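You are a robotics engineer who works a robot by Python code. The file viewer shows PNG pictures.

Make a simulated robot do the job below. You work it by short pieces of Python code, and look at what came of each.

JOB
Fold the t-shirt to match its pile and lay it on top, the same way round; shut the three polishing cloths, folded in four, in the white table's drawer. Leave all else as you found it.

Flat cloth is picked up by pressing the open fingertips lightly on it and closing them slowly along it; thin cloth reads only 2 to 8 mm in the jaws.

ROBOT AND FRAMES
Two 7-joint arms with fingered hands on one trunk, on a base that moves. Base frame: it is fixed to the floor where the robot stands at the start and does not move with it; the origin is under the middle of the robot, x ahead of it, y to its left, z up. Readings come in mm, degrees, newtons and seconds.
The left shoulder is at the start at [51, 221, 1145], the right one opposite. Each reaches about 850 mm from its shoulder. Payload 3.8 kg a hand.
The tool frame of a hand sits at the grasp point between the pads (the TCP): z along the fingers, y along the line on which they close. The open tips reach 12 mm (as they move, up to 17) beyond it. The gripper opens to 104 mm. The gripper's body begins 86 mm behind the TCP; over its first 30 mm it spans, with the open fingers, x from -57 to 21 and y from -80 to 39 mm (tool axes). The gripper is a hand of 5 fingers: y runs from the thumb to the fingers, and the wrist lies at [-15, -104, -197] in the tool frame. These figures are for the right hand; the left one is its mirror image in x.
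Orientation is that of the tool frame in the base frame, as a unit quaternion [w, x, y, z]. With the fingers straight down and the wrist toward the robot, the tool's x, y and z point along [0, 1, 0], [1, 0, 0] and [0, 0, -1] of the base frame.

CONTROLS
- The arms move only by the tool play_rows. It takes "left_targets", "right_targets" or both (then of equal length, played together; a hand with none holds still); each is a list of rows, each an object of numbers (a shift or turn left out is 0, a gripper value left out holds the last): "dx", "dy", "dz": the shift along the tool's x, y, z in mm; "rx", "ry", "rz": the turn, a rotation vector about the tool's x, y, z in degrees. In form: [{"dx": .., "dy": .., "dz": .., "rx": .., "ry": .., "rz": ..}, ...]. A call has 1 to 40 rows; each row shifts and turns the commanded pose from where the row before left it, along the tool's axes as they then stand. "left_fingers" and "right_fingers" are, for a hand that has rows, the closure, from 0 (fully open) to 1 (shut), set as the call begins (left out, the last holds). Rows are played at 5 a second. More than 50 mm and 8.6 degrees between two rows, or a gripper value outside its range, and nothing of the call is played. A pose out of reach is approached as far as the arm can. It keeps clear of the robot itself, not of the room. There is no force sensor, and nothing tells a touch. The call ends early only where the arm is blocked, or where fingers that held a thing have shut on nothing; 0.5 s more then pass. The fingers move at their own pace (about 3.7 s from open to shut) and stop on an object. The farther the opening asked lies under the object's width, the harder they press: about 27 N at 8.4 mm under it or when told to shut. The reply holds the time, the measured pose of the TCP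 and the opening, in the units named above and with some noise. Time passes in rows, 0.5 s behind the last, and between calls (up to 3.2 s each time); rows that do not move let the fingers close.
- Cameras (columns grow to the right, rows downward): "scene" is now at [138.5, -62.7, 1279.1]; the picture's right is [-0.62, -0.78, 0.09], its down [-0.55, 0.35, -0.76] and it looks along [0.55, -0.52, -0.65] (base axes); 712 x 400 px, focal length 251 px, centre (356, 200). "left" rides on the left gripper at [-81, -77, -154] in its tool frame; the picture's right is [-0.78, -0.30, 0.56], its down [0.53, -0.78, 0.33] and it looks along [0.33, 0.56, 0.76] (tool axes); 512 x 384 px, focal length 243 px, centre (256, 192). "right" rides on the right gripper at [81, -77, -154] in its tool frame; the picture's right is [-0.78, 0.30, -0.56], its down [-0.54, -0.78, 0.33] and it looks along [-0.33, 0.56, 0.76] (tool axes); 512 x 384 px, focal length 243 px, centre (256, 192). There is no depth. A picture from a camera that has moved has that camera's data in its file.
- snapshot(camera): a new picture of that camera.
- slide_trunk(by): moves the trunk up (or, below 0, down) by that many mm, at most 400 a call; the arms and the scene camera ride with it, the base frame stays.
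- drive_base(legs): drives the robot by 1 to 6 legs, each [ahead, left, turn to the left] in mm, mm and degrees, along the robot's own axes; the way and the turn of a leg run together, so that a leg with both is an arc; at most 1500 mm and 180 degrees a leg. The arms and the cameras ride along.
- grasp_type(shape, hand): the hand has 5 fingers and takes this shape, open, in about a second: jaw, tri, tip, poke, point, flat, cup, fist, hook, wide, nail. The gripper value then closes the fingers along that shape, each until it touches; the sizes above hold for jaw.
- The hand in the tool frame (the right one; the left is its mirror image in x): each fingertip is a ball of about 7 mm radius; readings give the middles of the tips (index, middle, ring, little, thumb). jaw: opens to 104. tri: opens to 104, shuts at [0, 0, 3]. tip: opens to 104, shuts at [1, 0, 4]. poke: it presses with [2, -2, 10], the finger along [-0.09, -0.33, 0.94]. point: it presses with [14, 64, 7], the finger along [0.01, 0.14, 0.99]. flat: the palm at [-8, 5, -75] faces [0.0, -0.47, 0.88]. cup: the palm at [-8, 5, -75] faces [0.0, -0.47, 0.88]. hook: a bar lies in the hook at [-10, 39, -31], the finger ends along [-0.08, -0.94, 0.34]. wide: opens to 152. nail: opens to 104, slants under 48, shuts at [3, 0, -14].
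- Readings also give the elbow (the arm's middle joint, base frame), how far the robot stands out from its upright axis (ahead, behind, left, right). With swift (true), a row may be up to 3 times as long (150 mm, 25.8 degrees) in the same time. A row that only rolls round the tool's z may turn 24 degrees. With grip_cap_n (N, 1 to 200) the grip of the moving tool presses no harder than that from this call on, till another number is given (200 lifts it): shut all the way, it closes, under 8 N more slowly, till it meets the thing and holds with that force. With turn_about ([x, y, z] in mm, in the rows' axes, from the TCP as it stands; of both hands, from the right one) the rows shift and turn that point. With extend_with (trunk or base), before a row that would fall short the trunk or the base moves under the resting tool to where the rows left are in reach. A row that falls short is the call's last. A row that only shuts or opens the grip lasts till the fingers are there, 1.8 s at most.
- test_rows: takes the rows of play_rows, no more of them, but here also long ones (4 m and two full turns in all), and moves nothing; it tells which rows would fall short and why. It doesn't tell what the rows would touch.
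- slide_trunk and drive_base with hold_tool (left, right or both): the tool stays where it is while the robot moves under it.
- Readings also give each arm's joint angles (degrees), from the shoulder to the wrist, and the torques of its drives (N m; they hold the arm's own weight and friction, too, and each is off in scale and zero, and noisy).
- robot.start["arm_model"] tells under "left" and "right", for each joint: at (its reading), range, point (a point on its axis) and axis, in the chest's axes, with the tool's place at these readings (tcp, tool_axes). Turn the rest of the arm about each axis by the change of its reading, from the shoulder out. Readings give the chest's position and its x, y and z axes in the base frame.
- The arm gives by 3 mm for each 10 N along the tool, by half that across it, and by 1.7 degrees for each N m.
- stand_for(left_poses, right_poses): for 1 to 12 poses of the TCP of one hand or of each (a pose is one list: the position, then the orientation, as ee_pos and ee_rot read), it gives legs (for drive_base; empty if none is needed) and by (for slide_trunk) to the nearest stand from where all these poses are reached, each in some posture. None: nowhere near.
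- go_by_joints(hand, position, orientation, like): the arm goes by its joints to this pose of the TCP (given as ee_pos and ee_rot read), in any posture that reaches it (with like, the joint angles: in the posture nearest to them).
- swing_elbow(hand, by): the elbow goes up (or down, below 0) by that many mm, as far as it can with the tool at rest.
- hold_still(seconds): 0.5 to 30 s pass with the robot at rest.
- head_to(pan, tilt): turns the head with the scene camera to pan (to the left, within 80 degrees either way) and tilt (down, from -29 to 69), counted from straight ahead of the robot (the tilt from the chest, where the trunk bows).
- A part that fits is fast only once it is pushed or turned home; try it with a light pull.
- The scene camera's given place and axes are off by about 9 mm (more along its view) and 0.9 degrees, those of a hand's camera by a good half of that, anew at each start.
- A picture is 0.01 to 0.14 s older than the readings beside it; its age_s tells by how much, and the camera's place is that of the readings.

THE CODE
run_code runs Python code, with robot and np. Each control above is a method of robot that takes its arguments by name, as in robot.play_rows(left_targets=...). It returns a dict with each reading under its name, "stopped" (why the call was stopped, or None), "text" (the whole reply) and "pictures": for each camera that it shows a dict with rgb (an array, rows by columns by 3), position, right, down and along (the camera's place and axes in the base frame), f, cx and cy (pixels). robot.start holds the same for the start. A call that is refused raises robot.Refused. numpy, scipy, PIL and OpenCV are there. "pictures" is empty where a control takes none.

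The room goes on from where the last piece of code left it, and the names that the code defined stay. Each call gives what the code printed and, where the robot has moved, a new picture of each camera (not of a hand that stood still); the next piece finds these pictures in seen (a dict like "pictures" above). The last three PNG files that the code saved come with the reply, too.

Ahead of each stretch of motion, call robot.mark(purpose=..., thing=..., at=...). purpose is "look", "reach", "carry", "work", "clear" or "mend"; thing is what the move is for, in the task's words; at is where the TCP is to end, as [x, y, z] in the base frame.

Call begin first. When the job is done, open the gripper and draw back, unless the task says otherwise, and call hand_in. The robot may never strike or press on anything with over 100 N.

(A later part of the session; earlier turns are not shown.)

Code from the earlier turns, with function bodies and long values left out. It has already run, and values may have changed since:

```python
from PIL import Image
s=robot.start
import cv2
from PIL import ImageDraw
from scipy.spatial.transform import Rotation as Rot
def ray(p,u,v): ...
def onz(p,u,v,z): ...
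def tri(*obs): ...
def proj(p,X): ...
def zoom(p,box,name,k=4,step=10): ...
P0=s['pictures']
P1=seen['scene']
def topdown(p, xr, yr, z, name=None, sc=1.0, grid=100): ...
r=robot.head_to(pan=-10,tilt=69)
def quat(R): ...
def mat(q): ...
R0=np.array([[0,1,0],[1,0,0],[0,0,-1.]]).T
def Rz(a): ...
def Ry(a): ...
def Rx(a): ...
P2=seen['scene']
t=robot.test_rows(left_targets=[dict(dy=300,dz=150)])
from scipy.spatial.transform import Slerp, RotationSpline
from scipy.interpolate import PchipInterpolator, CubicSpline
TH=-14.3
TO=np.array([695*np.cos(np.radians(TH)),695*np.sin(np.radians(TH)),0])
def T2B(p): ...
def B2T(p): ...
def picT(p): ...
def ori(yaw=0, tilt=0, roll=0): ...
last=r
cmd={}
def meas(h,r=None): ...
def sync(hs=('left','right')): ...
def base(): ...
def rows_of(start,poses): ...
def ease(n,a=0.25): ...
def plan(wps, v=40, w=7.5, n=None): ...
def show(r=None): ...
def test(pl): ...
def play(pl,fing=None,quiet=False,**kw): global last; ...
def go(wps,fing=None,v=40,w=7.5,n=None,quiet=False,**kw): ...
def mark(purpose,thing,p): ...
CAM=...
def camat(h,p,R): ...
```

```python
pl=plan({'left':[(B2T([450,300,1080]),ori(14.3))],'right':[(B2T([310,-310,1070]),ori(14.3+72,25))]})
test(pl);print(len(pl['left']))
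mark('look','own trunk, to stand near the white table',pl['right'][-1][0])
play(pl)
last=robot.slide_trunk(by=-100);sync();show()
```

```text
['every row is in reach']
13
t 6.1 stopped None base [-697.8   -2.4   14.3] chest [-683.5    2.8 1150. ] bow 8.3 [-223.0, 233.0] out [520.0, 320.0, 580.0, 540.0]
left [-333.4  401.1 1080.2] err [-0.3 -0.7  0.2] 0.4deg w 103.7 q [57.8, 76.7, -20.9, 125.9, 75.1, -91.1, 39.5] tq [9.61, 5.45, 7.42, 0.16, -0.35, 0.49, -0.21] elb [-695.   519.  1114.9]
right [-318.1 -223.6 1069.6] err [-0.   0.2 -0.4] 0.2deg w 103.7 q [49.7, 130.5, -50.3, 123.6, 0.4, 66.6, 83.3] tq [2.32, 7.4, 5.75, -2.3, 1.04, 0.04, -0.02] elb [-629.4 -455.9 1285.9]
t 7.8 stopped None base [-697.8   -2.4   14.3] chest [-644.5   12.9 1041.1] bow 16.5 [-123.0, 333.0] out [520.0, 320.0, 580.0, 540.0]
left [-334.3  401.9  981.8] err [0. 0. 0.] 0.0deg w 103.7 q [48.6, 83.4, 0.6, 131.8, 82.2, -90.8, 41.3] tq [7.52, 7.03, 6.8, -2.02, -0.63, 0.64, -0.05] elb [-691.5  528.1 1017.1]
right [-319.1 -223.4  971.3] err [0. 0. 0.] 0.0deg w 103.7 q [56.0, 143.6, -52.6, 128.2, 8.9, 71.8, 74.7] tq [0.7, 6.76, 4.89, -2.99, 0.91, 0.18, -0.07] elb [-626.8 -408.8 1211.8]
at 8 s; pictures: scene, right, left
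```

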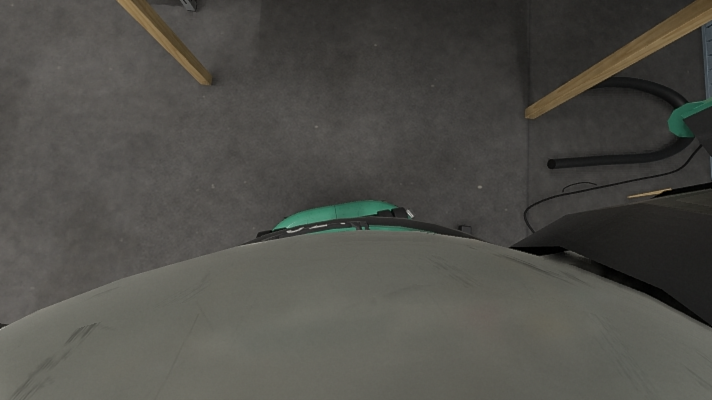

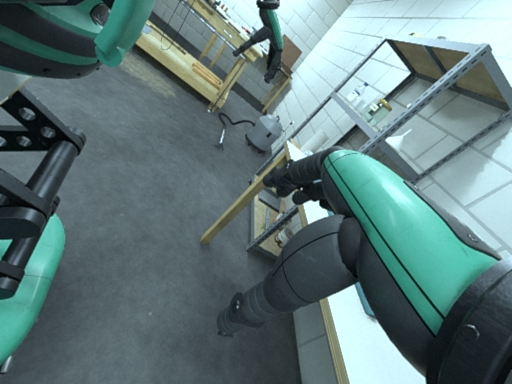

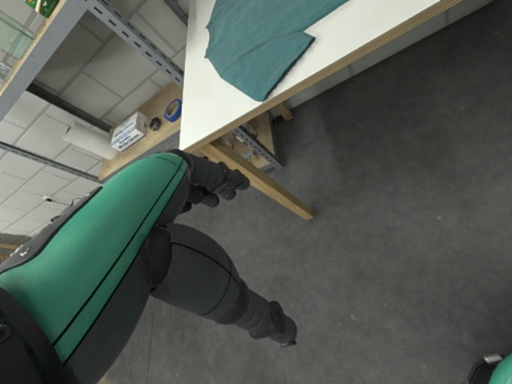

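```python
PB=seen['right']
def side(p,y,name):
    zs=np.arange(1200,0,-1.5);xs=np.arange(-200,450,1.5)
    Z,X=np.meshgrid(zs,xs,indexing='ij');uv=proj(p,np.stack([X,np.full_like(X,y),Z],-1)).astype(np.float32)
    im=Image.fromarray(cv2.remap(p['rgb'],uv[...,0],uv[...,1],cv2.INTER_CUBIC));d=ImageDraw.Draw(im)
    for x in range(-200,450,100):
        for z in range(0,1200,100):
            a=(x+200)/1.5;b=(1200-z)/1.5;d.line([a-3,b,a+3,b],fill='red');d.line([a,b-3,a,b+3],fill='red');d.text((2,b),str(z),fill='yellow')
        d.text(((x+200)/1.5,2),str(x),fill='yellow')
    return im
a=side(PB,0,'');b=side(PB,-80,'');c=side(PB,80,'')
im=Image.new('RGB',(a.width*3,a.height));im.paste(a,(0,0));im.paste(b,(a.width,0));im.paste(c,(2*a.width,0));im.save('a.png')
zoom(PB,(0,0,200,384),'b.png',3)
print(PB['position'],last['chest position'])
```

```text
[ 189.8 -411.8 1078.3] [52.1, -0.0, 1041.1]
at 8 s; pictures: a.png, b.png
```

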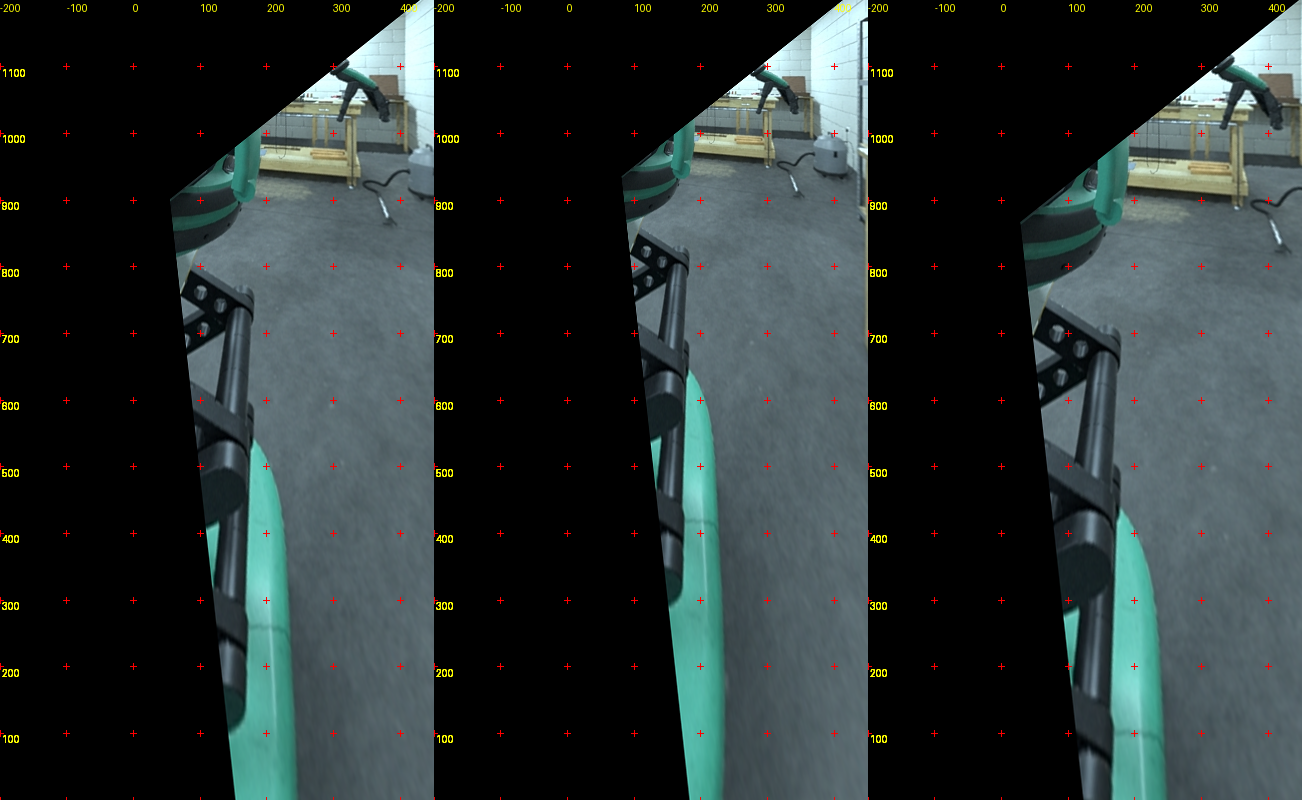

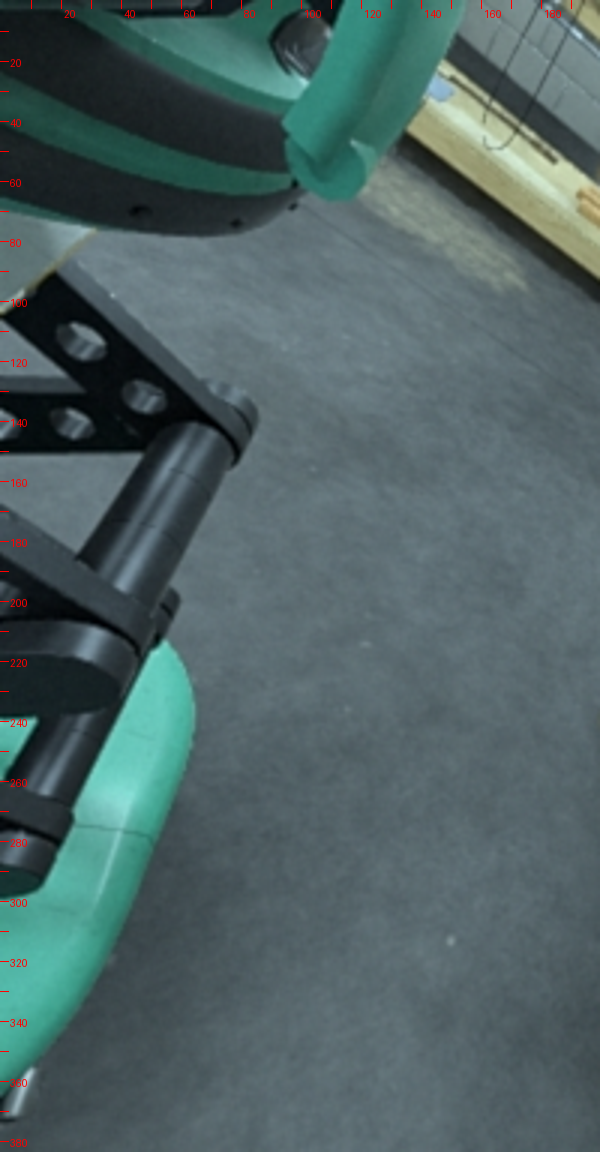

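```python
def drive_to(X,Y,a,**kw):
    global last
    b=base();d=Rz(-b[2])@np.array([X-b[0],Y-b[1],0]);th=np.radians(a-b[2])
    V=np.eye(2) if abs(th)<1e-4 else np.array([[np.sin(th),-(1-np.cos(th))],[1-np.cos(th),np.sin(th)]])/th
    l=np.linalg.solve(V,d[:2])
    old=base();last=robot.drive_base(legs=[[float(l[0]),float(l[1]),float(a-b[2])]],**kw);sync();show()
    if last['stopped']:print(last['text'][:600])
def head(pan,tilt):
    global last
    last=robot.head_to(pan=pan,tilt=tilt);return picT(last['pictures']['scene']) if last['pictures'] else None
print('shelf post',B2T(onz(P2,226,74,0)))
mark('reach','t-shirt',[30,460,980])
head(-8,24)
drive_to(-400,200,0)
```

```text
shelf post [375.4 797.2   0. ]
t 12.8 stopped None base [-397.1  201.2    0. ] chest [-344.5  203.7 1041. ] bow 16.6 [-123.0, 333.0] out [530.0, 380.0, 580.0, 540.0]
left [ 52.4 503.6 979.7] err [0. 0. 0.] 0.0deg w 103.7 q [49.0, 83.3, -0.1, 131.8, 82.1, -90.8, 41.4] tq [7.92, 6.53, 7.08, -1.42, -0.47, 0.51, -0.13] elb [-263.1  714.9 1017. ]
right [ -87.4 -106.4  969.7] err [0. 0. 0.] 0.0deg w 103.7 q [55.8, 143.3, -52.6, 128.1, 8.8, 71.8, 74.7] tq [1.54, 7.09, 5.18, -2.82, 1.0, 0.32, 0.01] elb [-431.8 -210.3 1211.9]
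at 13 s; pictures: scene, right, left
```

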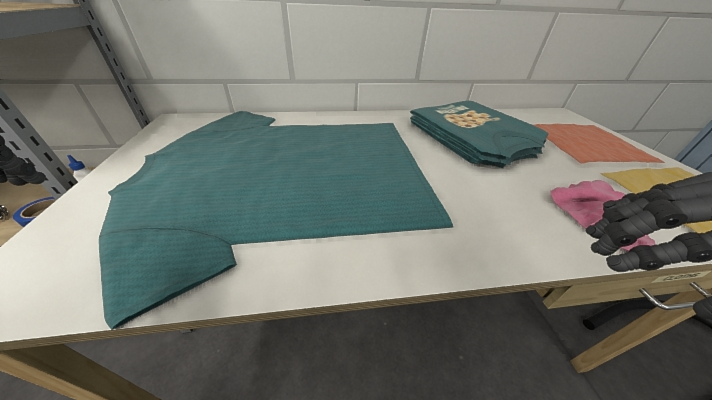

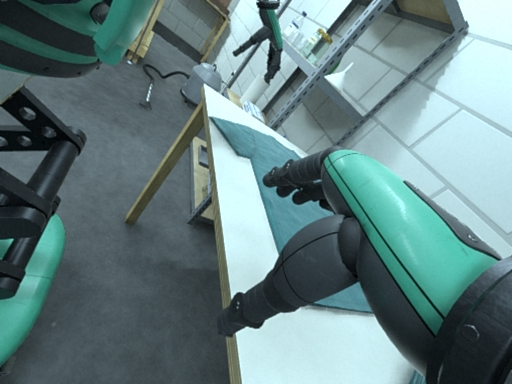

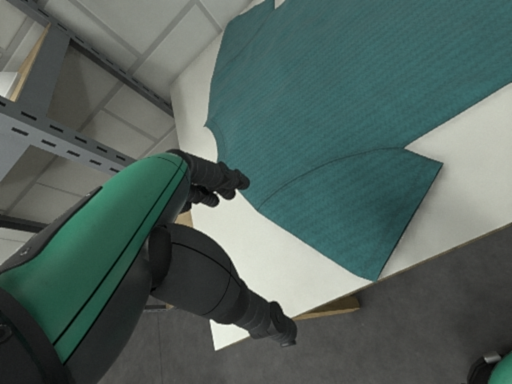

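```python
S0=picT(P0['scene']);L0=picT(P0['left']);R0p=picT(P0['right']);S1=picT(P1)
S3=picT(seen['scene']);L3=picT(seen['left']);R3=picT(seen['right'])
zoom(S3,(70,95,330,345),'a.png',5)
zoom(S3,(370,85,690,245),'b.png',5)
zoom(L3,(160,0,470,365),'c.png',3)
```

```text
at 13 s; pictures: a.png, b.png, c.png
```

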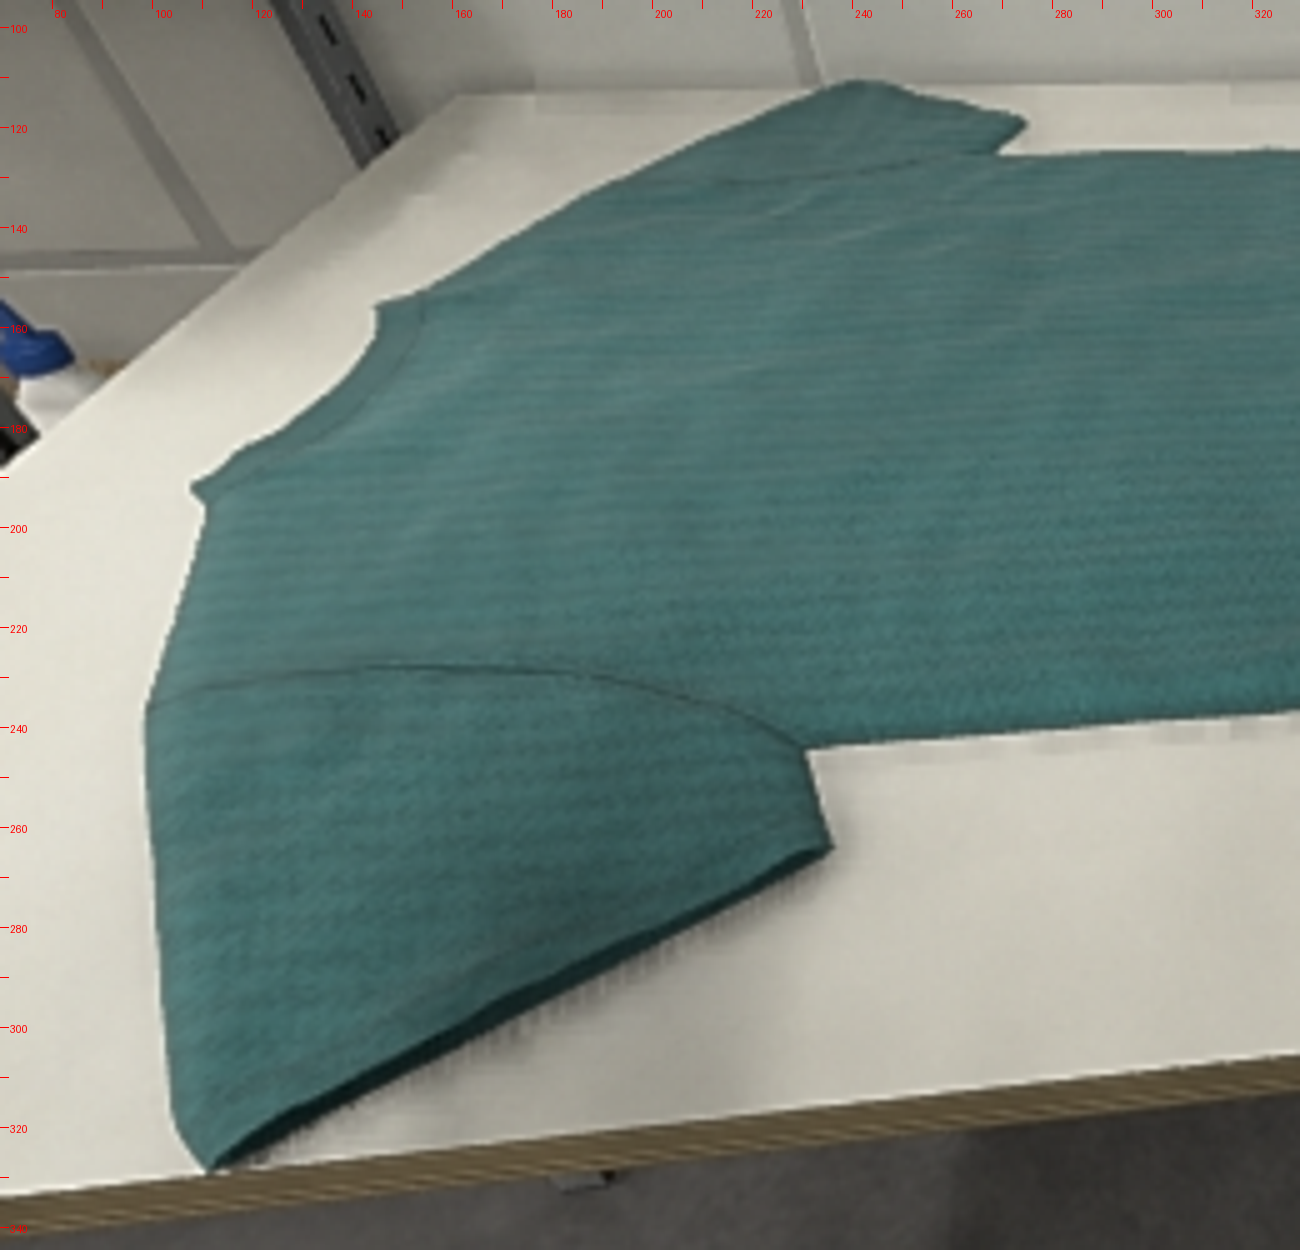

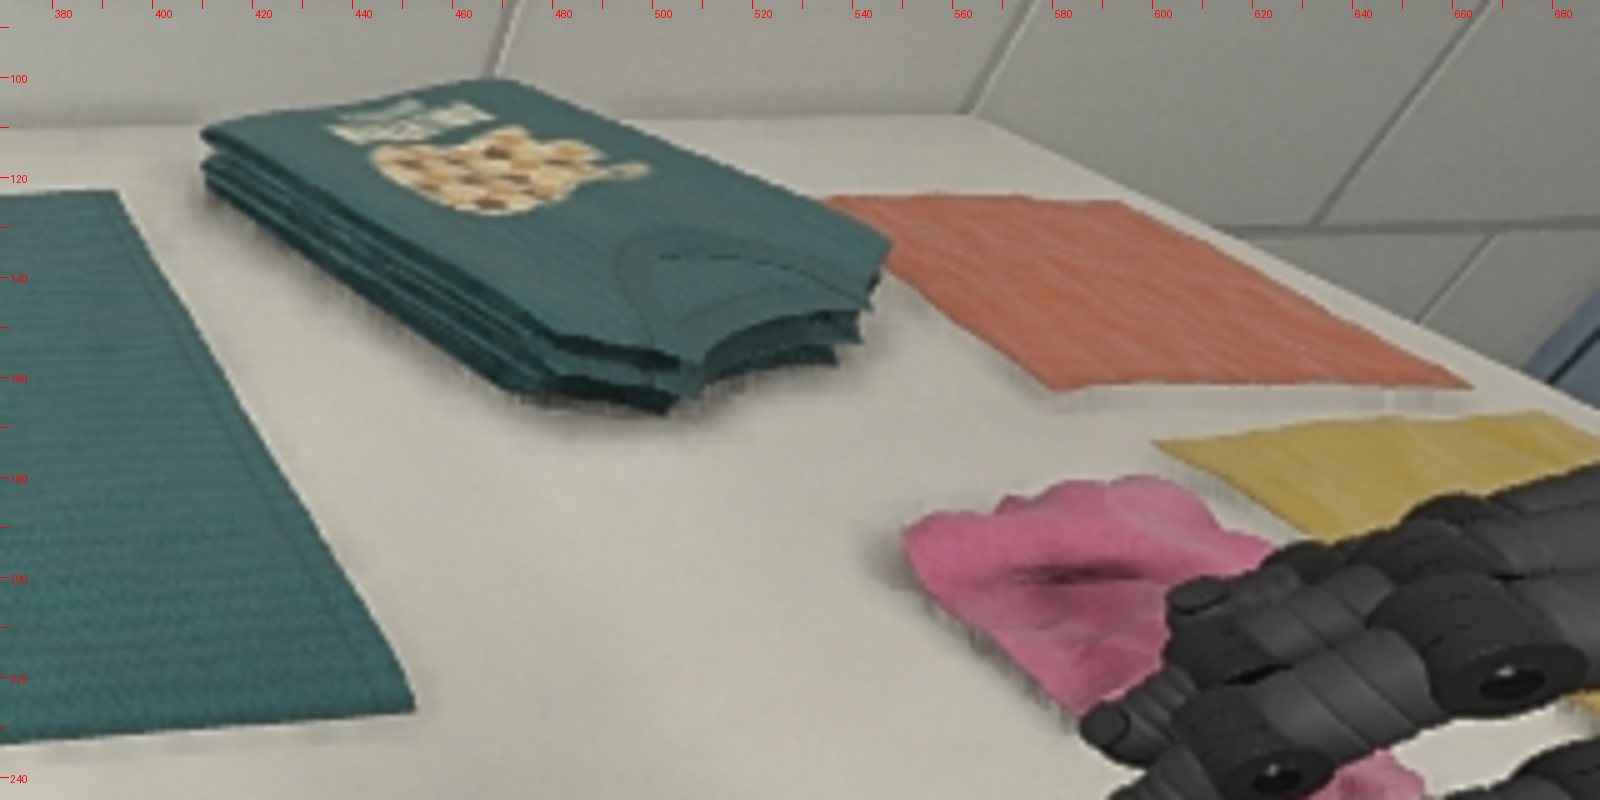

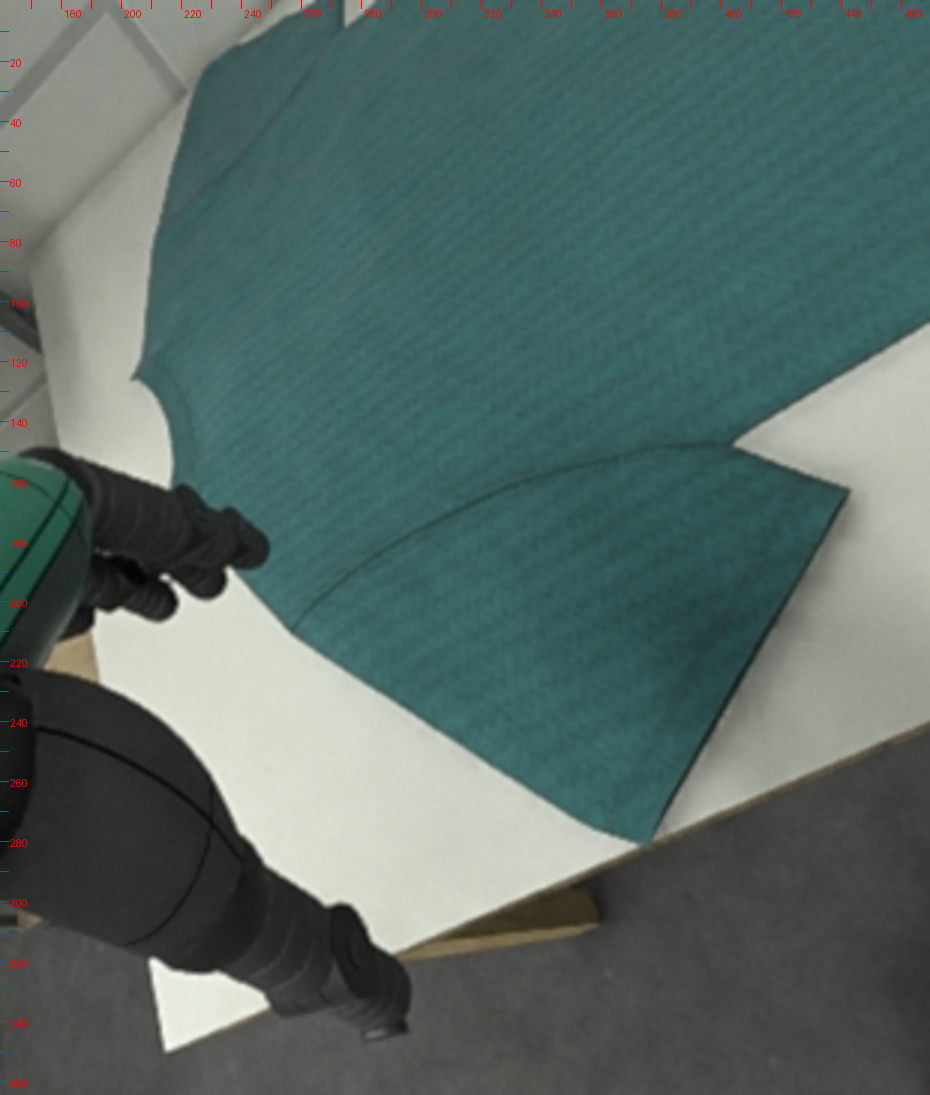

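```python
zoom(S0,(230,85,490,230),'a.png',6)
zoom(S1,(480,120,712,230),'b.png',6)
zoom(R3,(180,70,400,330),'c.png',4)
```

```text
at 13 s; pictures: a.png, b.png, c.png
```

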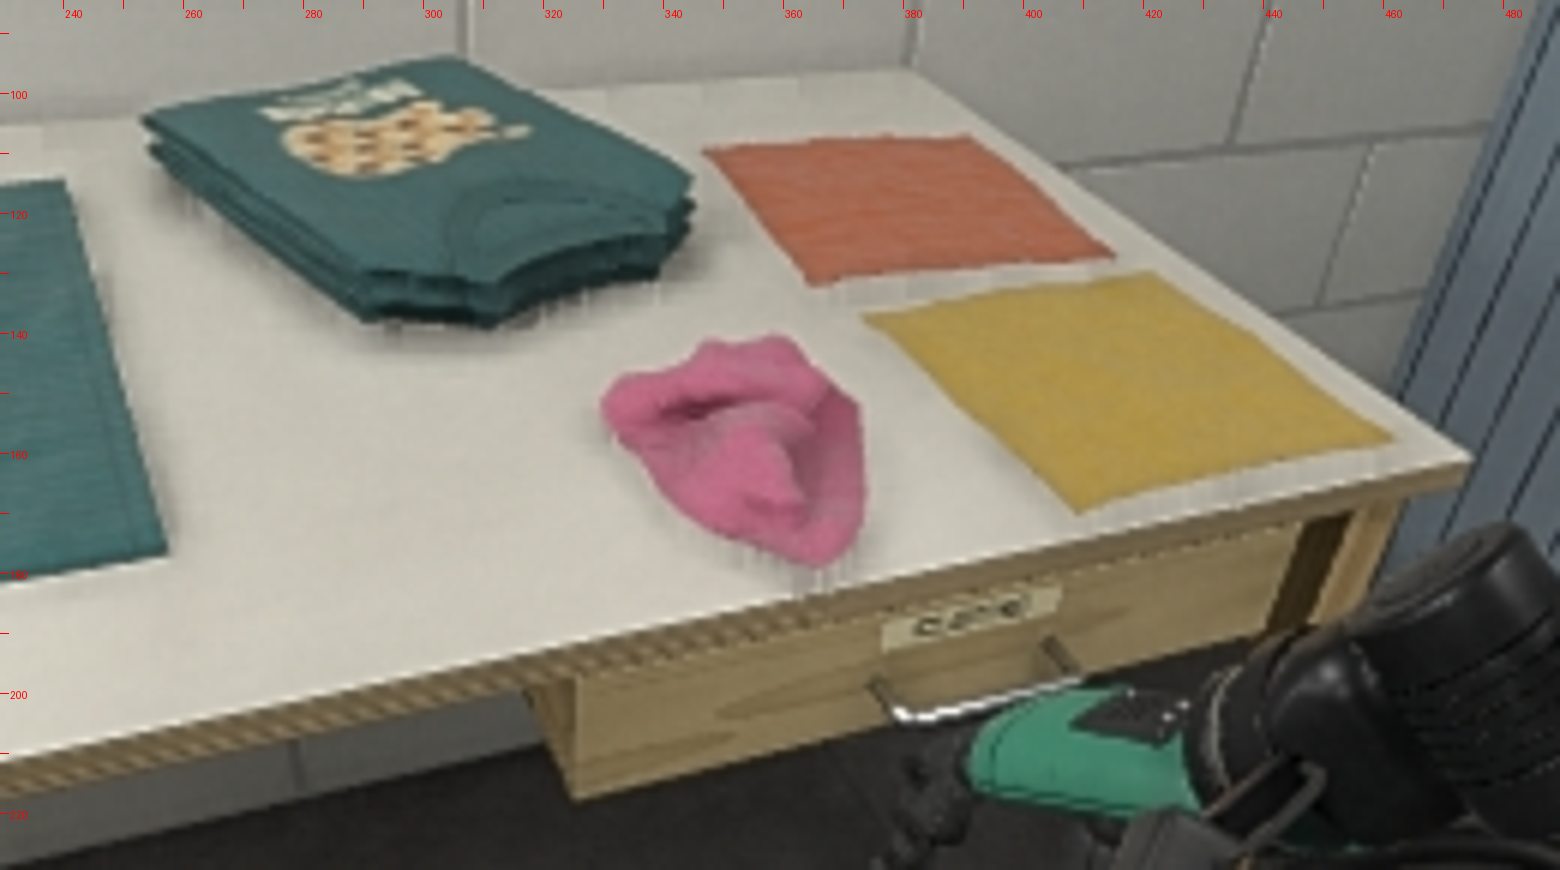

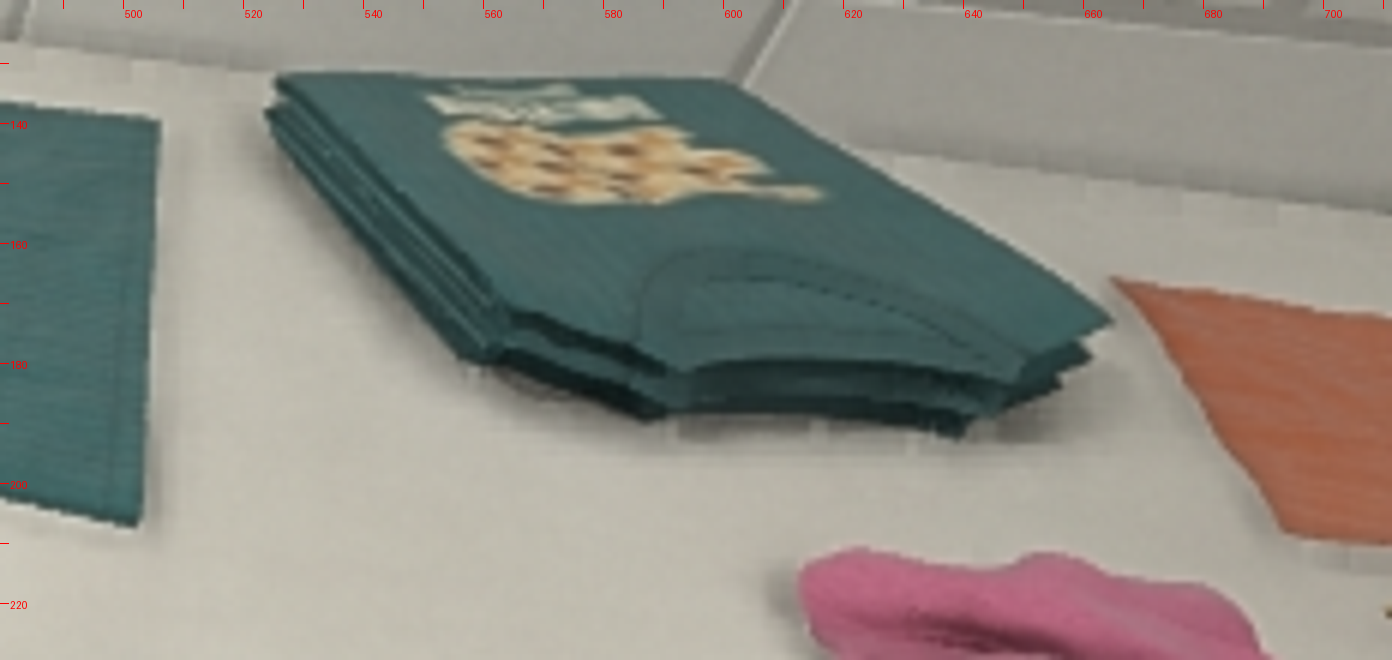

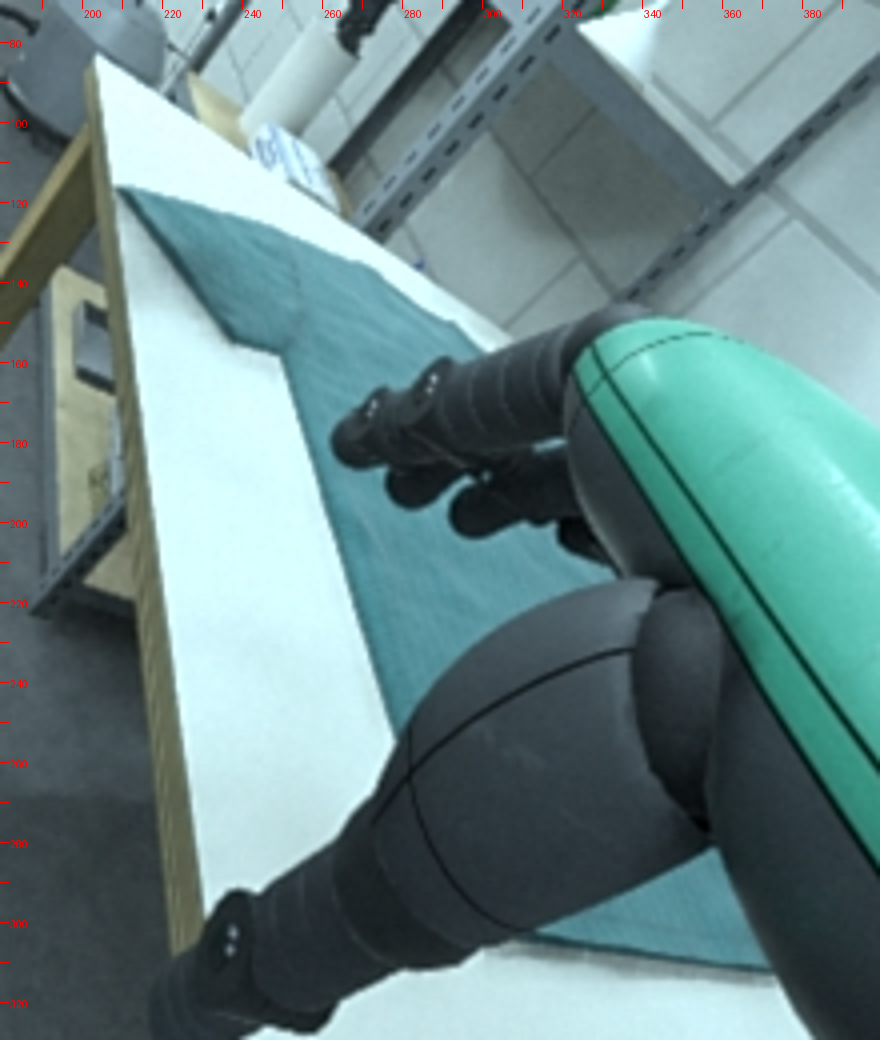

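```python
from scipy.optimize import least_squares
OBS=[]
def add(cam,p,d):
    for k,uv in d.items(): OBS.append((cam,p,k,np.array(uv,float)))
add('scene',S3,dict(C=(230.5,244.3),D=(236.1,263.9),E=(111.5,328.7),N1=(107.5,191.7),N2=(144.5,155.3),C2=(268.9,125.3),D2=(275.1,118.9),E2=(242.5,110.5),Sh1=(98.9,236.1),H=(160.9,113.5),A=(452.9,226.7),B=(392.7,122.5),I=(563.9,107.5),O1=(579.9,162.5),O2=(664.5,161.9),O3=(593.5,124.7),Y4=(599.7,172.9),p1=(409.5,110.9),p2=(480.7,151.5),p3=(509.9,157.5),p4=(543.1,146.1),p5=(547.7,132.7),p6=(471.9,100.5),p7=(499.5,118.3),p8=(503.1,167.5),p9=(536.7,157.1)))
add('scene',S0,dict(A=(257.7,176.7),B=(240.3,114.3),I=(380.8,95.8),G=(474.8,160.7),O1=(364.8,132.3),O2=(415.7,127.3),O3=(391.2,107),O4=(346.3,109.5),Y4=(373,137.3),p1=(253,104.5),p2=(290.3,129.2),p3=(312,132.2),p4=(340.8,123.8),p5=(345.2,114.3),p6=(306.2,94),p7=(318.2,106.2),p8=(311.5,139.2),p9=(339,130.8),dl=(325.7,217.8)))
add('scene',S1,dict(A=(503,207.3),B=(506.3,139.5),O4=(664.5,165.5),O1=(693.7,208.2),p1=(525.5,132.2),p2=(564.5,170.3),p3=(593.2,181.7),p4=(649.2,183.2),p5=(665,173.2),p6=(602,132.8),p7=(617.5,151.8),p8=(588.2,189.8),p9=(639.8,192.3)))
add('left',L3,dict(C=(403.2,147.8),D=(443.2,162.5),E=(376.2,281.2),N2=(203.2,125.8),Sh1=(257.5,210.8),F=(214.5,350.2),C2=(274.5,8.5),H=(168.8,86.8)))
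add('right',R3,dict(F=(203.5,83),E=(208.5,116.2),D=(237.5,155.2),C=(249.8,158.2)))
add('left',L0,dict(A=(409.8,77.8),C2=(212.2,43.2),D2=(214.5,30.8),N2=(150.8,122.5),H=(145.5,78.2)))
add('right',R0p,dict(O4=(426.2,100.8),O1=(416.5,131.5),O2=(468.2,205),Y4=(417.2,145),dl=(258.5,125),p7=(412.2,54.5),p3=(374.5,49.5),p5=(426.5,91),p2=(361.2,17.5)))
PLANE=dict(F=0,G=0,H=0,I=0,O1=2,O2=2,O3=2,O4=2,Y4=2,A=3,B=3,C=3,C2=3,D=4,D2=4,E=4,E2=4,N1=4,N2=4,Sh1=3)
def corr(p,c):
    M=np.array([p['right'],p['down'],p['along']]).T;U,_,Vt=np.linalg.svd(M);M=U@Vt
    q=dict(p);q['position']=np.array(p['position'])+M@c[:3];M2=M@Rot.from_rotvec(np.radians(c[3:6])).as_matrix()
    q['right'],q['down'],q['along']=M2.T
    q['cx']=p['cx']-0.5;q['cy']=p['cy']-0.5
    if len(c)>6:q['f']=p['f']*(1+c[6]/100)
    return q
CN=['scene','left','right']
def bundle(zt=None,verbose=True):
    global CAL,PTS,ZT
    names=sorted({o[2] for o in OBS});x0=[0]*21+[810]
    for k in names:
        ob=[(o[1],*o[3]) for o in OBS if o[2]==k]
        x0+=list(onz(*ob[0],810) if k in PLANE or len(ob)<2 else tri(*ob)[0])
    def res(x):
        r=[]
        for i,c in enumerate(CN):
            s_=1 if i==0 else .6
            r+=list(x[7*i:7*i+7]/np.array([5*s_,5*s_,7*s_,.55*s_,.55*s_,.55*s_,.3]))
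        if zt: r.append((x[21]-zt)/1.)
        P={k:x[22+3*i:25+3*i] for i,k in enumerate(names)}
        for k in names:
            if k in PLANE:r.append((P[k][2]-x[21]-PLANE[k])/(1 if PLANE[k]==0 else 2))
        cc={}
        for cam,p,k,uv in OBS:
            i=CN.index(cam)
            if id(p) not in cc:cc[id(p)]=corr(p,x[7*i:7*i+7])
            r+=list((proj(cc[id(p)],P[k])-uv)/0.8)
        return np.array(r)
    o=least_squares(res,x0,loss='soft_l1',x_scale='jac');x=o.x
    CAL={c:x[7*i:7*i+7] for i,c in enumerate(CN)};ZT=x[21];PTS={k:x[22+3*i:25+3*i] for i,k in enumerate(names)}
    if verbose:
        print('ZT',ZT,'rms',np.sqrt(np.mean(res(x)**2)),{k:np.round(v,2).tolist() for k,v in CAL.items()})
        for k in names: print(k,PTS[k],[round(float(np.linalg.norm(proj(corr(o_[1],CAL[o_[0]]),PTS[k])-o_[3])),1) for o_ in OBS if o_[2]==k])
bundle()
def pic(name,src=None):
    return corr(picT((src or seen)[name]),CAL[name])
topdown(corr(S3,CAL['scene']),(-50,800),(-900,750),ZT+3,'a.png',1)
topdown(corr(S0,CAL['scene']),(250,800),(-600,0),PTS['p7'][2],'b.png',1.5,50)
```

```text
ZT 801.6797309794241 rms 0.4200478182797709 {'scene': [7.93, 3.66, 5.98, 0.62, 0.17, 0.55, 0.07], 'left': [-2.16, -5.04, 1.93, 0.07, 0.07, -0.02, 0.1], 'right': [-1.36, -1.88, 1.02, 0.34, -0.37, -0.17, 0.03]}
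A [143.3 -68.7 804.7] [0.3, 0.3, 0.4, 0.2]
B [642.6 -74.  805.4] [0.8, 0.7, 0.1]
C [144.7 345.4 804.8] [0.2, 0.2, 0.3]
C2 [649.3 339.6 803.8] [0.2, 0.4, 0.3]
D [100.2 326.1 806.1] [0.1, 0.3, 1.3]
D2 [699.5 324.  805.7] [0.4, 0.3]
E [ 15.6 462.1 805.5] [0.2, 0.1, 0.5]
E2 [780.  445.8 805.7] [0.0]
F [ 19.2 725.8 801.5] [0.1, 0.8]
G [   6.5 -852.1  801.7] [0.0]
H [777.5 717.3 801.6] [0.3, 1.5, 1.5]
I [ 762.6 -856.   801.6] [0.2, 0.2]
N1 [321.5 632.8 805.7] [0.0]
N2 [476.  630.6 805.5] [0.2, 0.2, 0.5]
O1 [ 341.7 -537.9  804. ] [0.1, 0.2, 0.1, 0.1]
O2 [ 322.3 -797.6  804.1] [0.3, 0.6, 0.2]
O3 [ 581.8 -819.5  803.8] [0.1, 0.2]
O4 [ 605.5 -563.6  803.9] [0.5, 0.2, 0.3]
Sh1 [186.8 573.5 805.2] [0.9, 0.6]
Y4 [ 289.4 -550.2  803.2] [0.1, 0.2, 0.3]
dl [   8.5 -241.6  695.8] [0.3, 0.2]
p1 [ 646.9 -131.8  844. ] [0.2, 0.2, 0.4]
p2 [ 350.1 -225.5  849. ] [0.4, 0.7, 0.2, 0.2]
p3 [ 330.9 -299.8  837.9] [0.1, 0.3, 0.5, 0.2]
p4 [ 390.8 -445.4  832.4] [0.2, 0.4, 0.1]
p5 [ 433.3 -483.1  852.5] [0.2, 0.2, 0.2, 0.3]
p6 [ 712.7 -391.5  853.7] [0.3, 0.1, 0.4]
p7 [ 544.9 -398.7  853.3] [0.3, 0.2, 0.2, 0.1]
p8 [ 339.2 -302.1  803.3] [0.2, 0.4, 0.3]
p9 [ 384.1 -437.1  802.1] [0.1, 0.3, 0.1]
at 13 s; pictures: a.png, b.png
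```

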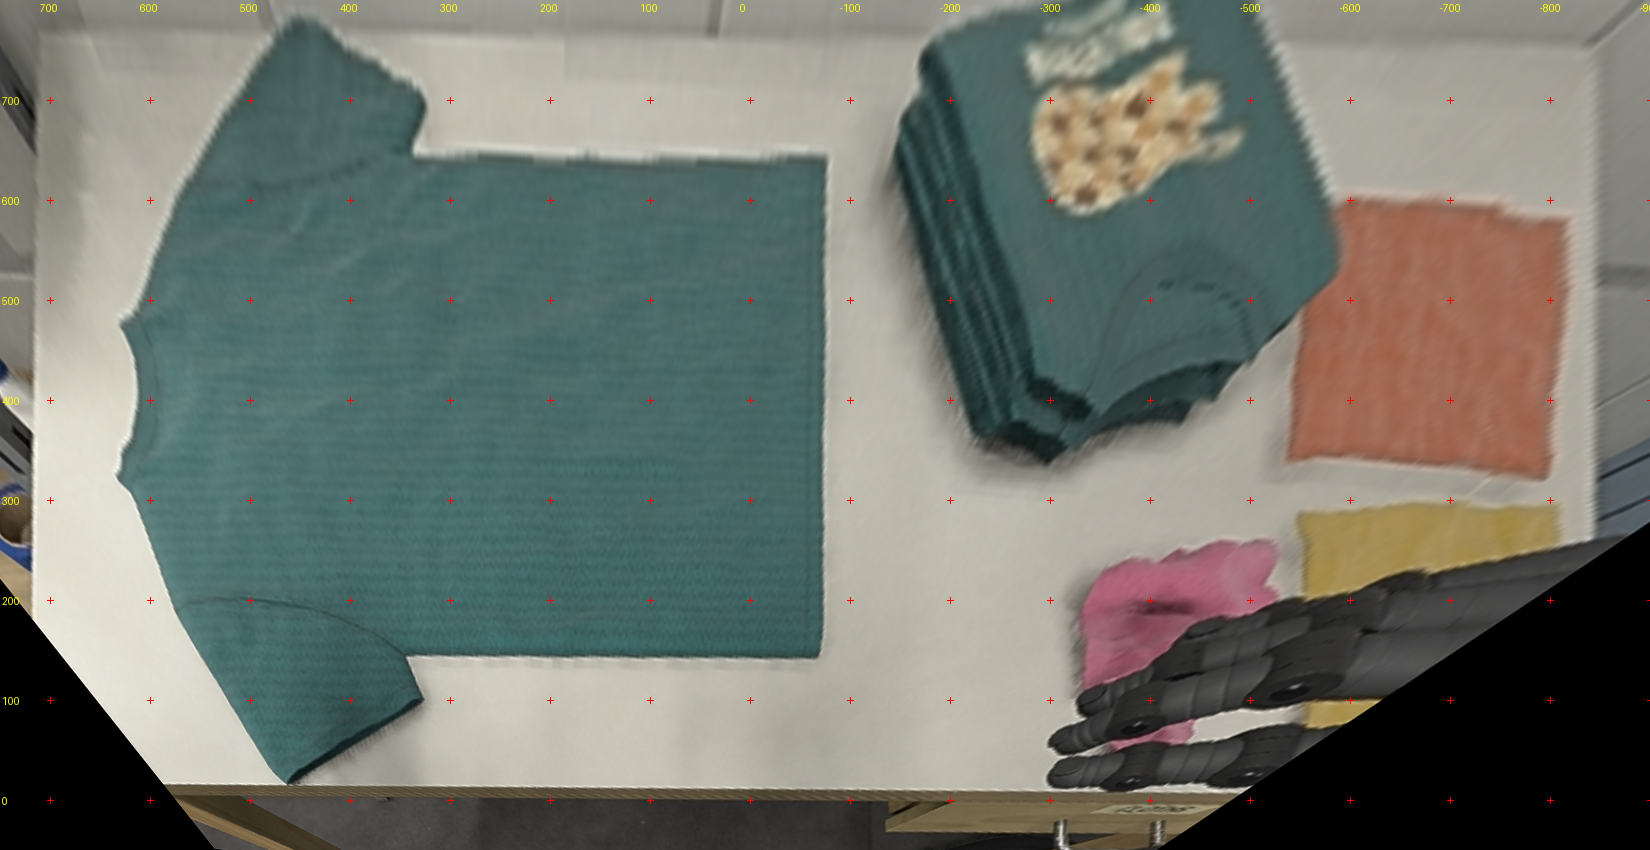

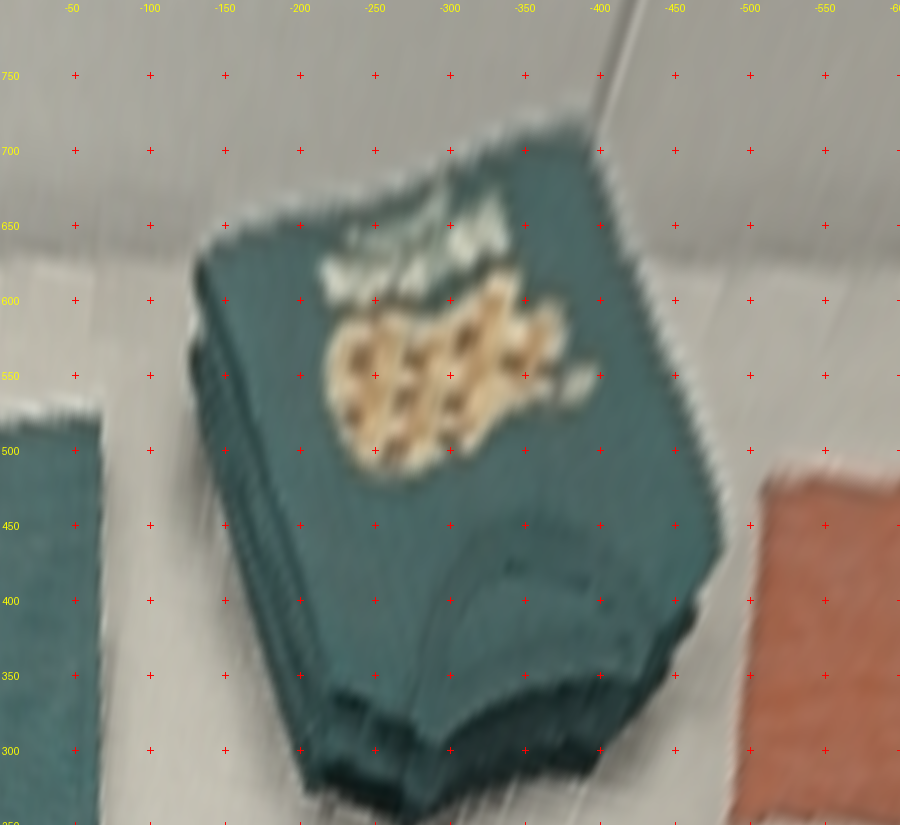

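```python
def tst(wps):
    t=robot.test_rows(**{h+'_targets':rows_of(cmd[h],[(np.array(p,float),R) for p,R in l]) for h,l in wps.items()})
    print([l[:420] for l in t['text'].split('\n') if 'fingertips' not in l])
for tl,xx in ((0,-63),(-15,-63),(-25,-63),(-35,-63),(-35,-100)):
    print(tl,xx)
    tst({'left':[([65,452,880],ori(0)),([65,452,817],ori(0)),([xx,452,850],ori(0,tl)),([10,452,960],ori(0,tl)),([110,452,980],ori(0,-30)),([260,452,835],ori(0,-35))],
     'right':[([181,-43,880],ori(0)),([181,-43,817],ori(0)),([xx+116,-43,835],ori(0,tl)),([70,-43,880],ori(0,tl)),([110,-43,890],ori(0,-30)),([160,-43,830],ori(0,-35))]})
AM=s['arm_model']
def fk(h,q):
    m=AM[h];R=np.eye(3);t=np.zeros(3);pts=[]
    for i in range(7):
        a=np.array(m['axis'][i]);p=np.array(m['point'][i]);pts.append(R@p+t)
        Ri=Rot.from_rotvec(a/np.linalg.norm(a)*np.radians(q[i]-m['at'][i])).as_matrix()
        t=R@(p-Ri@p)+t;R=R@Ri
    return R@np.array(m['tcp'])+t,R@np.array(m['tool_axes']).T,np.array(pts)
def chest(r=None):
    r=r or last;return B2T(r['chest position']),Rz(-TH)@np.array(r['chest axes']).T
c,C=chest()
for h in('left','right'):
    p,R,pts=fk(h,last[h+'_joint angles']);print(c+C@p,meas(h)[0],(c+pts@C.T))
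```

```text
0 -63
['left hand would fall short: row 3, 4 (row 3: joint 4 at its end (1 is at the shoulder); short by 111.0 mm and 0.0 degrees; another posture of the arm reaches the last pose; with extend_with the robot looks for a place from which the rows are in reach)', 'right hand would fall short: row 1, 2, 3, 4, 5, 6 (row 1: joint 2, 7 at its end (1 is at the shoulder); short by 65.0 mm and 17.0 degrees; another posture of the arm reaches the last pose; with extend_with the robot looks for a place from which the rows are in reach)']
-15 -63
['left hand would fall short: row 3, 4 (row 3: joint 4 at its end (1 is at the shoulder); short by 96.0 mm and 11.0 degrees; another posture of the arm reaches the last pose; with extend_with the robot looks for a place from which the rows are in reach)', 'right hand would fall short: row 1, 2, 3, 4, 5, 6 (row 1: joint 2, 7 at its end (1 is at the shoulder); short by 65.0 mm and 17.0 degrees; another posture of the arm reaches the last pose; with extend_with the robot looks for a place from which the rows are in reach)']
-25 -63
['left hand would fall short: row 3 (row 3: joint 4 at its end (1 is at the shoulder); short by 46.0 mm and 8.0 degrees; another posture of the arm reaches the last pose; with extend_with the robot looks for a place from which the rows are in reach)', 'right hand would fall short: row 1, 2, 3, 4, 5, 6 (row 1: joint 2, 7 at its end (1 is at the shoulder); short by 65.0 mm and 17.0 degrees; another posture of the arm reaches the last pose; with extend_with the robot looks for a place from which the rows are in reach)']
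-35 -63
['right hand would fall short: row 1, 2, 3, 4, 5, 6 (row 1: joint 2, 7 at its end (1 is at the shoulder); short by 65.0 mm and 17.0 degrees; another posture of the arm reaches the last pose; with extend_with the robot looks for a place from which the rows are in reach)']
-35 -100
['left hand would fall short: row 3 (row 3: joint 4 at its end (1 is at the shoulder); short by 47.0 mm and 9.0 degrees; another posture of the arm reaches the last pose; with extend_with the robot looks for a place from which the rows are in reach)', 'right hand would fall short: row 1, 2, 3, 4, 5, 6 (row 1: joint 2, 7 at its end (1 is at the shoulder); short by 65.0 mm and 17.0 degrees; another posture of the arm reaches the last pose; with extend_with the robot looks for a place from which the rows are in reach)']
[ 52.  503.6 980.1] [ 52.4 503.6 979.7] [[-306.4  355.9 1029.8]
 [-306.4  424.9 1029.8]
 [-301.   511.9 1021.2]
 [-263.2  715.  1016.8]
 [-183.4  667.3 1073.9]
 [ -52.2  519.6 1177.4]
 [ -19.1  519.3 1133.4]]
[ -87.7 -105.7  970.2] [ -87.4 -106.4  969.7] [[-306.5   51.7 1029.9]
 [-306.5  -17.3 1030. ]
 [-350.9  -69.7 1084.4]
 [-431.7 -210.6 1211.9]
 [-333.  -250.1 1187.7]
 [-128.  -279.7 1105. ]
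 [-113.1 -233.4 1079.1]]
at 13 s; pictures: scene
```

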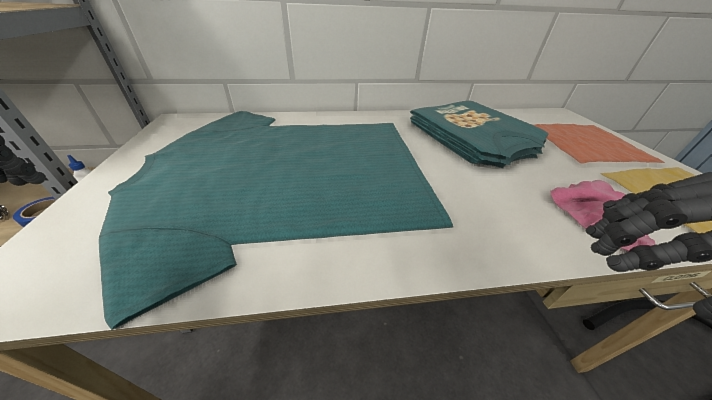

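```python
LIM=np.array(AM['left']['range']);QM=LIM.mean(1);QH=(LIM[:,1]-LIM[:,0])/2
_A={h:np.array(AM[h]['axis'])/np.linalg.norm(AM[h]['axis'],axis=1)[:,None] for h in AM}
def rod(a,t):
    K=np.array([[0,-a[2],a[1]],[a[2],0,-a[0]],[-a[1],a[0],0]]);return np.eye(3)+np.sin(t)*K+(1-np.cos(t))*K@K
def fkj(h,q):
    m=AM[h];R=np.eye(3);t=np.zeros(3);pts=[];ax=[]
    for i in range(7):
        a=_A[h][i];p=np.array(m['point'][i]);pts.append(R@p+t);ax.append(R@a)
        Ri=rod(a,np.radians(q[i]-m['at'][i]));t=R@(p-Ri@p)+t;R=R@Ri
    P=R@np.array(m['tcp'])+t;pts=np.array(pts);ax=np.array(ax)
    J=np.vstack([np.cross(ax,P-pts).T,ax.T*200])
    return P,R@np.array(m['tool_axes']).T,pts,J
def chest_at(X,Y,a,by=-100):
    # by: trunk height relative to the start
    bow=8.3-0.083*by;return np.array([X,Y,0])+Rz(a)@np.array([15-0.39*by,0,1150+1.09*by]),Rz(a)@Ry(bow)
def ik(h,p,R,q0,ch=None,it=60,ns=.15):
    c,C=ch or chest();p=C.T@(np.array(p,float)-c);R=C.T@R;q=np.array(q0,float)
    for k in range(it):
        P,S,pts,J=fkj(h,q);e=np.r_[p-P,200*Rot.from_matrix(R@S.T).as_rotvec()]
        n=np.linalg.norm(e);e=e*min(1,80/max(n,1e-9))
        Ji=J.T@np.linalg.inv(J@J.T+100*np.eye(6));g=-((q-QM)/QH)**5*(ns if k<it-8 else 0)*100/QH
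        q=np.clip(q+np.degrees(Ji@e+(np.eye(7)-np.linalg.pinv(J)@J)@g),LIM[:,0],LIM[:,1])
    P,S,pts,J=fkj(h,q);err=np.linalg.norm(np.r_[p-P,200*Rot.from_matrix(R@S.T).as_rotvec()])
    return q,err,np.min(np.minimum(q-LIM[:,0],LIM[:,1]-q)),c+pts@C.T
def iks(h,poses,q0=None,ch=None,pr=True):
    q=q0 if q0 is not None else last[h+'_joint angles'];out=[]
    for p,R in poses:
        q,e,m,pts=ik(h,p,R,q,ch);out.append((q,e,m))
        if pr:print(h[0],np.round(p),'q',q.round(),'err %.0f margin %.0f'%(e,m),'elb',pts[3].round(),'wr',pts[5].round())
    return out
QN=[50,60,0,100,70,-70,45]
for X in (-397,-470):
    ch=chest_at(X,201,0);print(X)
    iks('left',[([65,452,817],ori(0)),([-63,452,850],ori(0,-20)),([10,452,960],ori(0,-20)),([260,452,835],ori(0,-20))],QN,ch)
    iks('right',[([181,-43,817],ori(0)),([53,-43,835],ori(0,-20)),([70,-43,880],ori(0,-20)),([200,-43,830],ori(0,-20))],QN,ch)
print('far');ch=chest_at(-200,201,0)
iks('left',[([575,440,817],ori(0)),([450,440,1000],ori(0,20)),([200,440,840],ori(0,20))],QN,ch)
iks('right',[([460,-43,817],ori(0)),([300,-43,840],ori(0,30))],QN,ch);
```

```text
-397
l [ 65 452 817] q [ 33.  80. -18. 140.  53. -74.  55.] err 0 margin 4 elb [-261.  708.  980.] wr [ -39.  467. 1014.]
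l [-63 452 850] q [ 45. 110. -20. 144.  93. -69.  54.] err 49 margin 0 elb [-324.  700. 1122.] wr [ -71.  493. 1083.]
l [ 10 452 960] q [ 12. 114.  28. 128. 110. -79.  47.] err 0 margin 16 elb [-268.  684. 1158.] wr [ -21.  467. 1181.]
l [260 452 835] q [-51. 141.  58.  72. 104. -64.  29.] err 0 margin 6 elb [ -74.  586. 1107.] wr [ 229.  467. 1056.]
r [181 -43 817] q [ 64.  60. -44. 115.  49. -78.  44.] err 0 margin 29 elb [-169. -262.  935.] wr [  76.  -58. 1014.]
r [ 53 -43 835] q [ 81.  73. -58. 127.  76. -89.  50.] err 0 margin 17 elb [-201. -293.  999.] wr [  22.  -58. 1056.]
r [ 70 -43 880] q [101.  71. -72. 122.  83. -91.  49.] err 0 margin 22 elb [-185. -288. 1028.] wr [  39.  -58. 1101.]
r [200 -43 830] q [103.  53. -82.  91.  77. -82.  38.] err 0 margin 33 elb [-106. -236. 1021.] wr [ 169.  -58. 1051.]
-470
l [ 65 452 817] q [ 56.  67. -37. 125.  51. -78.  47.] err 0 margin 19 elb [-277.  684.  943.] wr [ -39.  467. 1014.]
l [-63 452 850] q [ 72.  81. -45. 136.  80. -90.  52.] err 0 margin 8 elb [-310.  707. 1008.] wr [ -94.  467. 1071.]
l [ 10 452 960] q [117.  67. -76. 114.  91. -99.  46.] err 0 margin 16 elb [-242.  680. 1062.] wr [ -21.  467. 1181.]
l [260 452 835] q [106.  22. -79.  35.  77. -79.  12.] err 0 margin 33 elb [ -97.  506. 1031.] wr [ 229.  467. 1056.]
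r [181 -43 817] q [ 73.  49. -48.  97.  48. -76.  36.] err 0 margin 39 elb [-194. -226.  932.] wr [  76.  -58. 1014.]
r [ 53 -43 835] q [ 91.  63. -68. 111.  74. -88.  45.] err 0 margin 27 elb [-225. -268.  999.] wr [  22.  -58. 1056.]
r [ 70 -43 880] q [107.  61. -79. 105.  82. -88.  43.] err 0 margin 27 elb [-212. -262. 1038.] wr [  39.  -58. 1101.]
r [200 -43 830] q [104.  40. -83.  67.  78. -80.  28.] err 0 margin 35 elb [-134. -183. 1025.] wr [ 169.  -58. 1051.]
far
l [575 440 817] q [ 87.  26. -50.  54.  46. -68.  19.] err 0 margin 47 elb [155. 531. 957.] wr [ 471.  455. 1014.]
l [ 450  440 1000] q [ 90.  56. -50. 108.  49. -76.  43.] err 0 margin 36 elb [ 70. 653. 997.] wr [ 284.  455. 1150.]
l [200 440 840] q [ 89. 147. -87. 144.  31. -34.  67.] err 342 margin 0 elb [-326.  606. 1100.] wr [ -11.  652. 1015.]
r [460 -43 817] q [ 74.  48. -49.  94.  48. -76.  35.] err 0 margin 39 elb [  82. -221.  932.] wr [ 355.  -58. 1014.]
r [300 -43 840] q [ 42.  93. -44. 144.   6. -56.  89.] err 34 margin 0 elb [ -86. -313. 1033.] wr [125. -72. 954.]
at 13 s; pictures: none, as the robot has not moved
```

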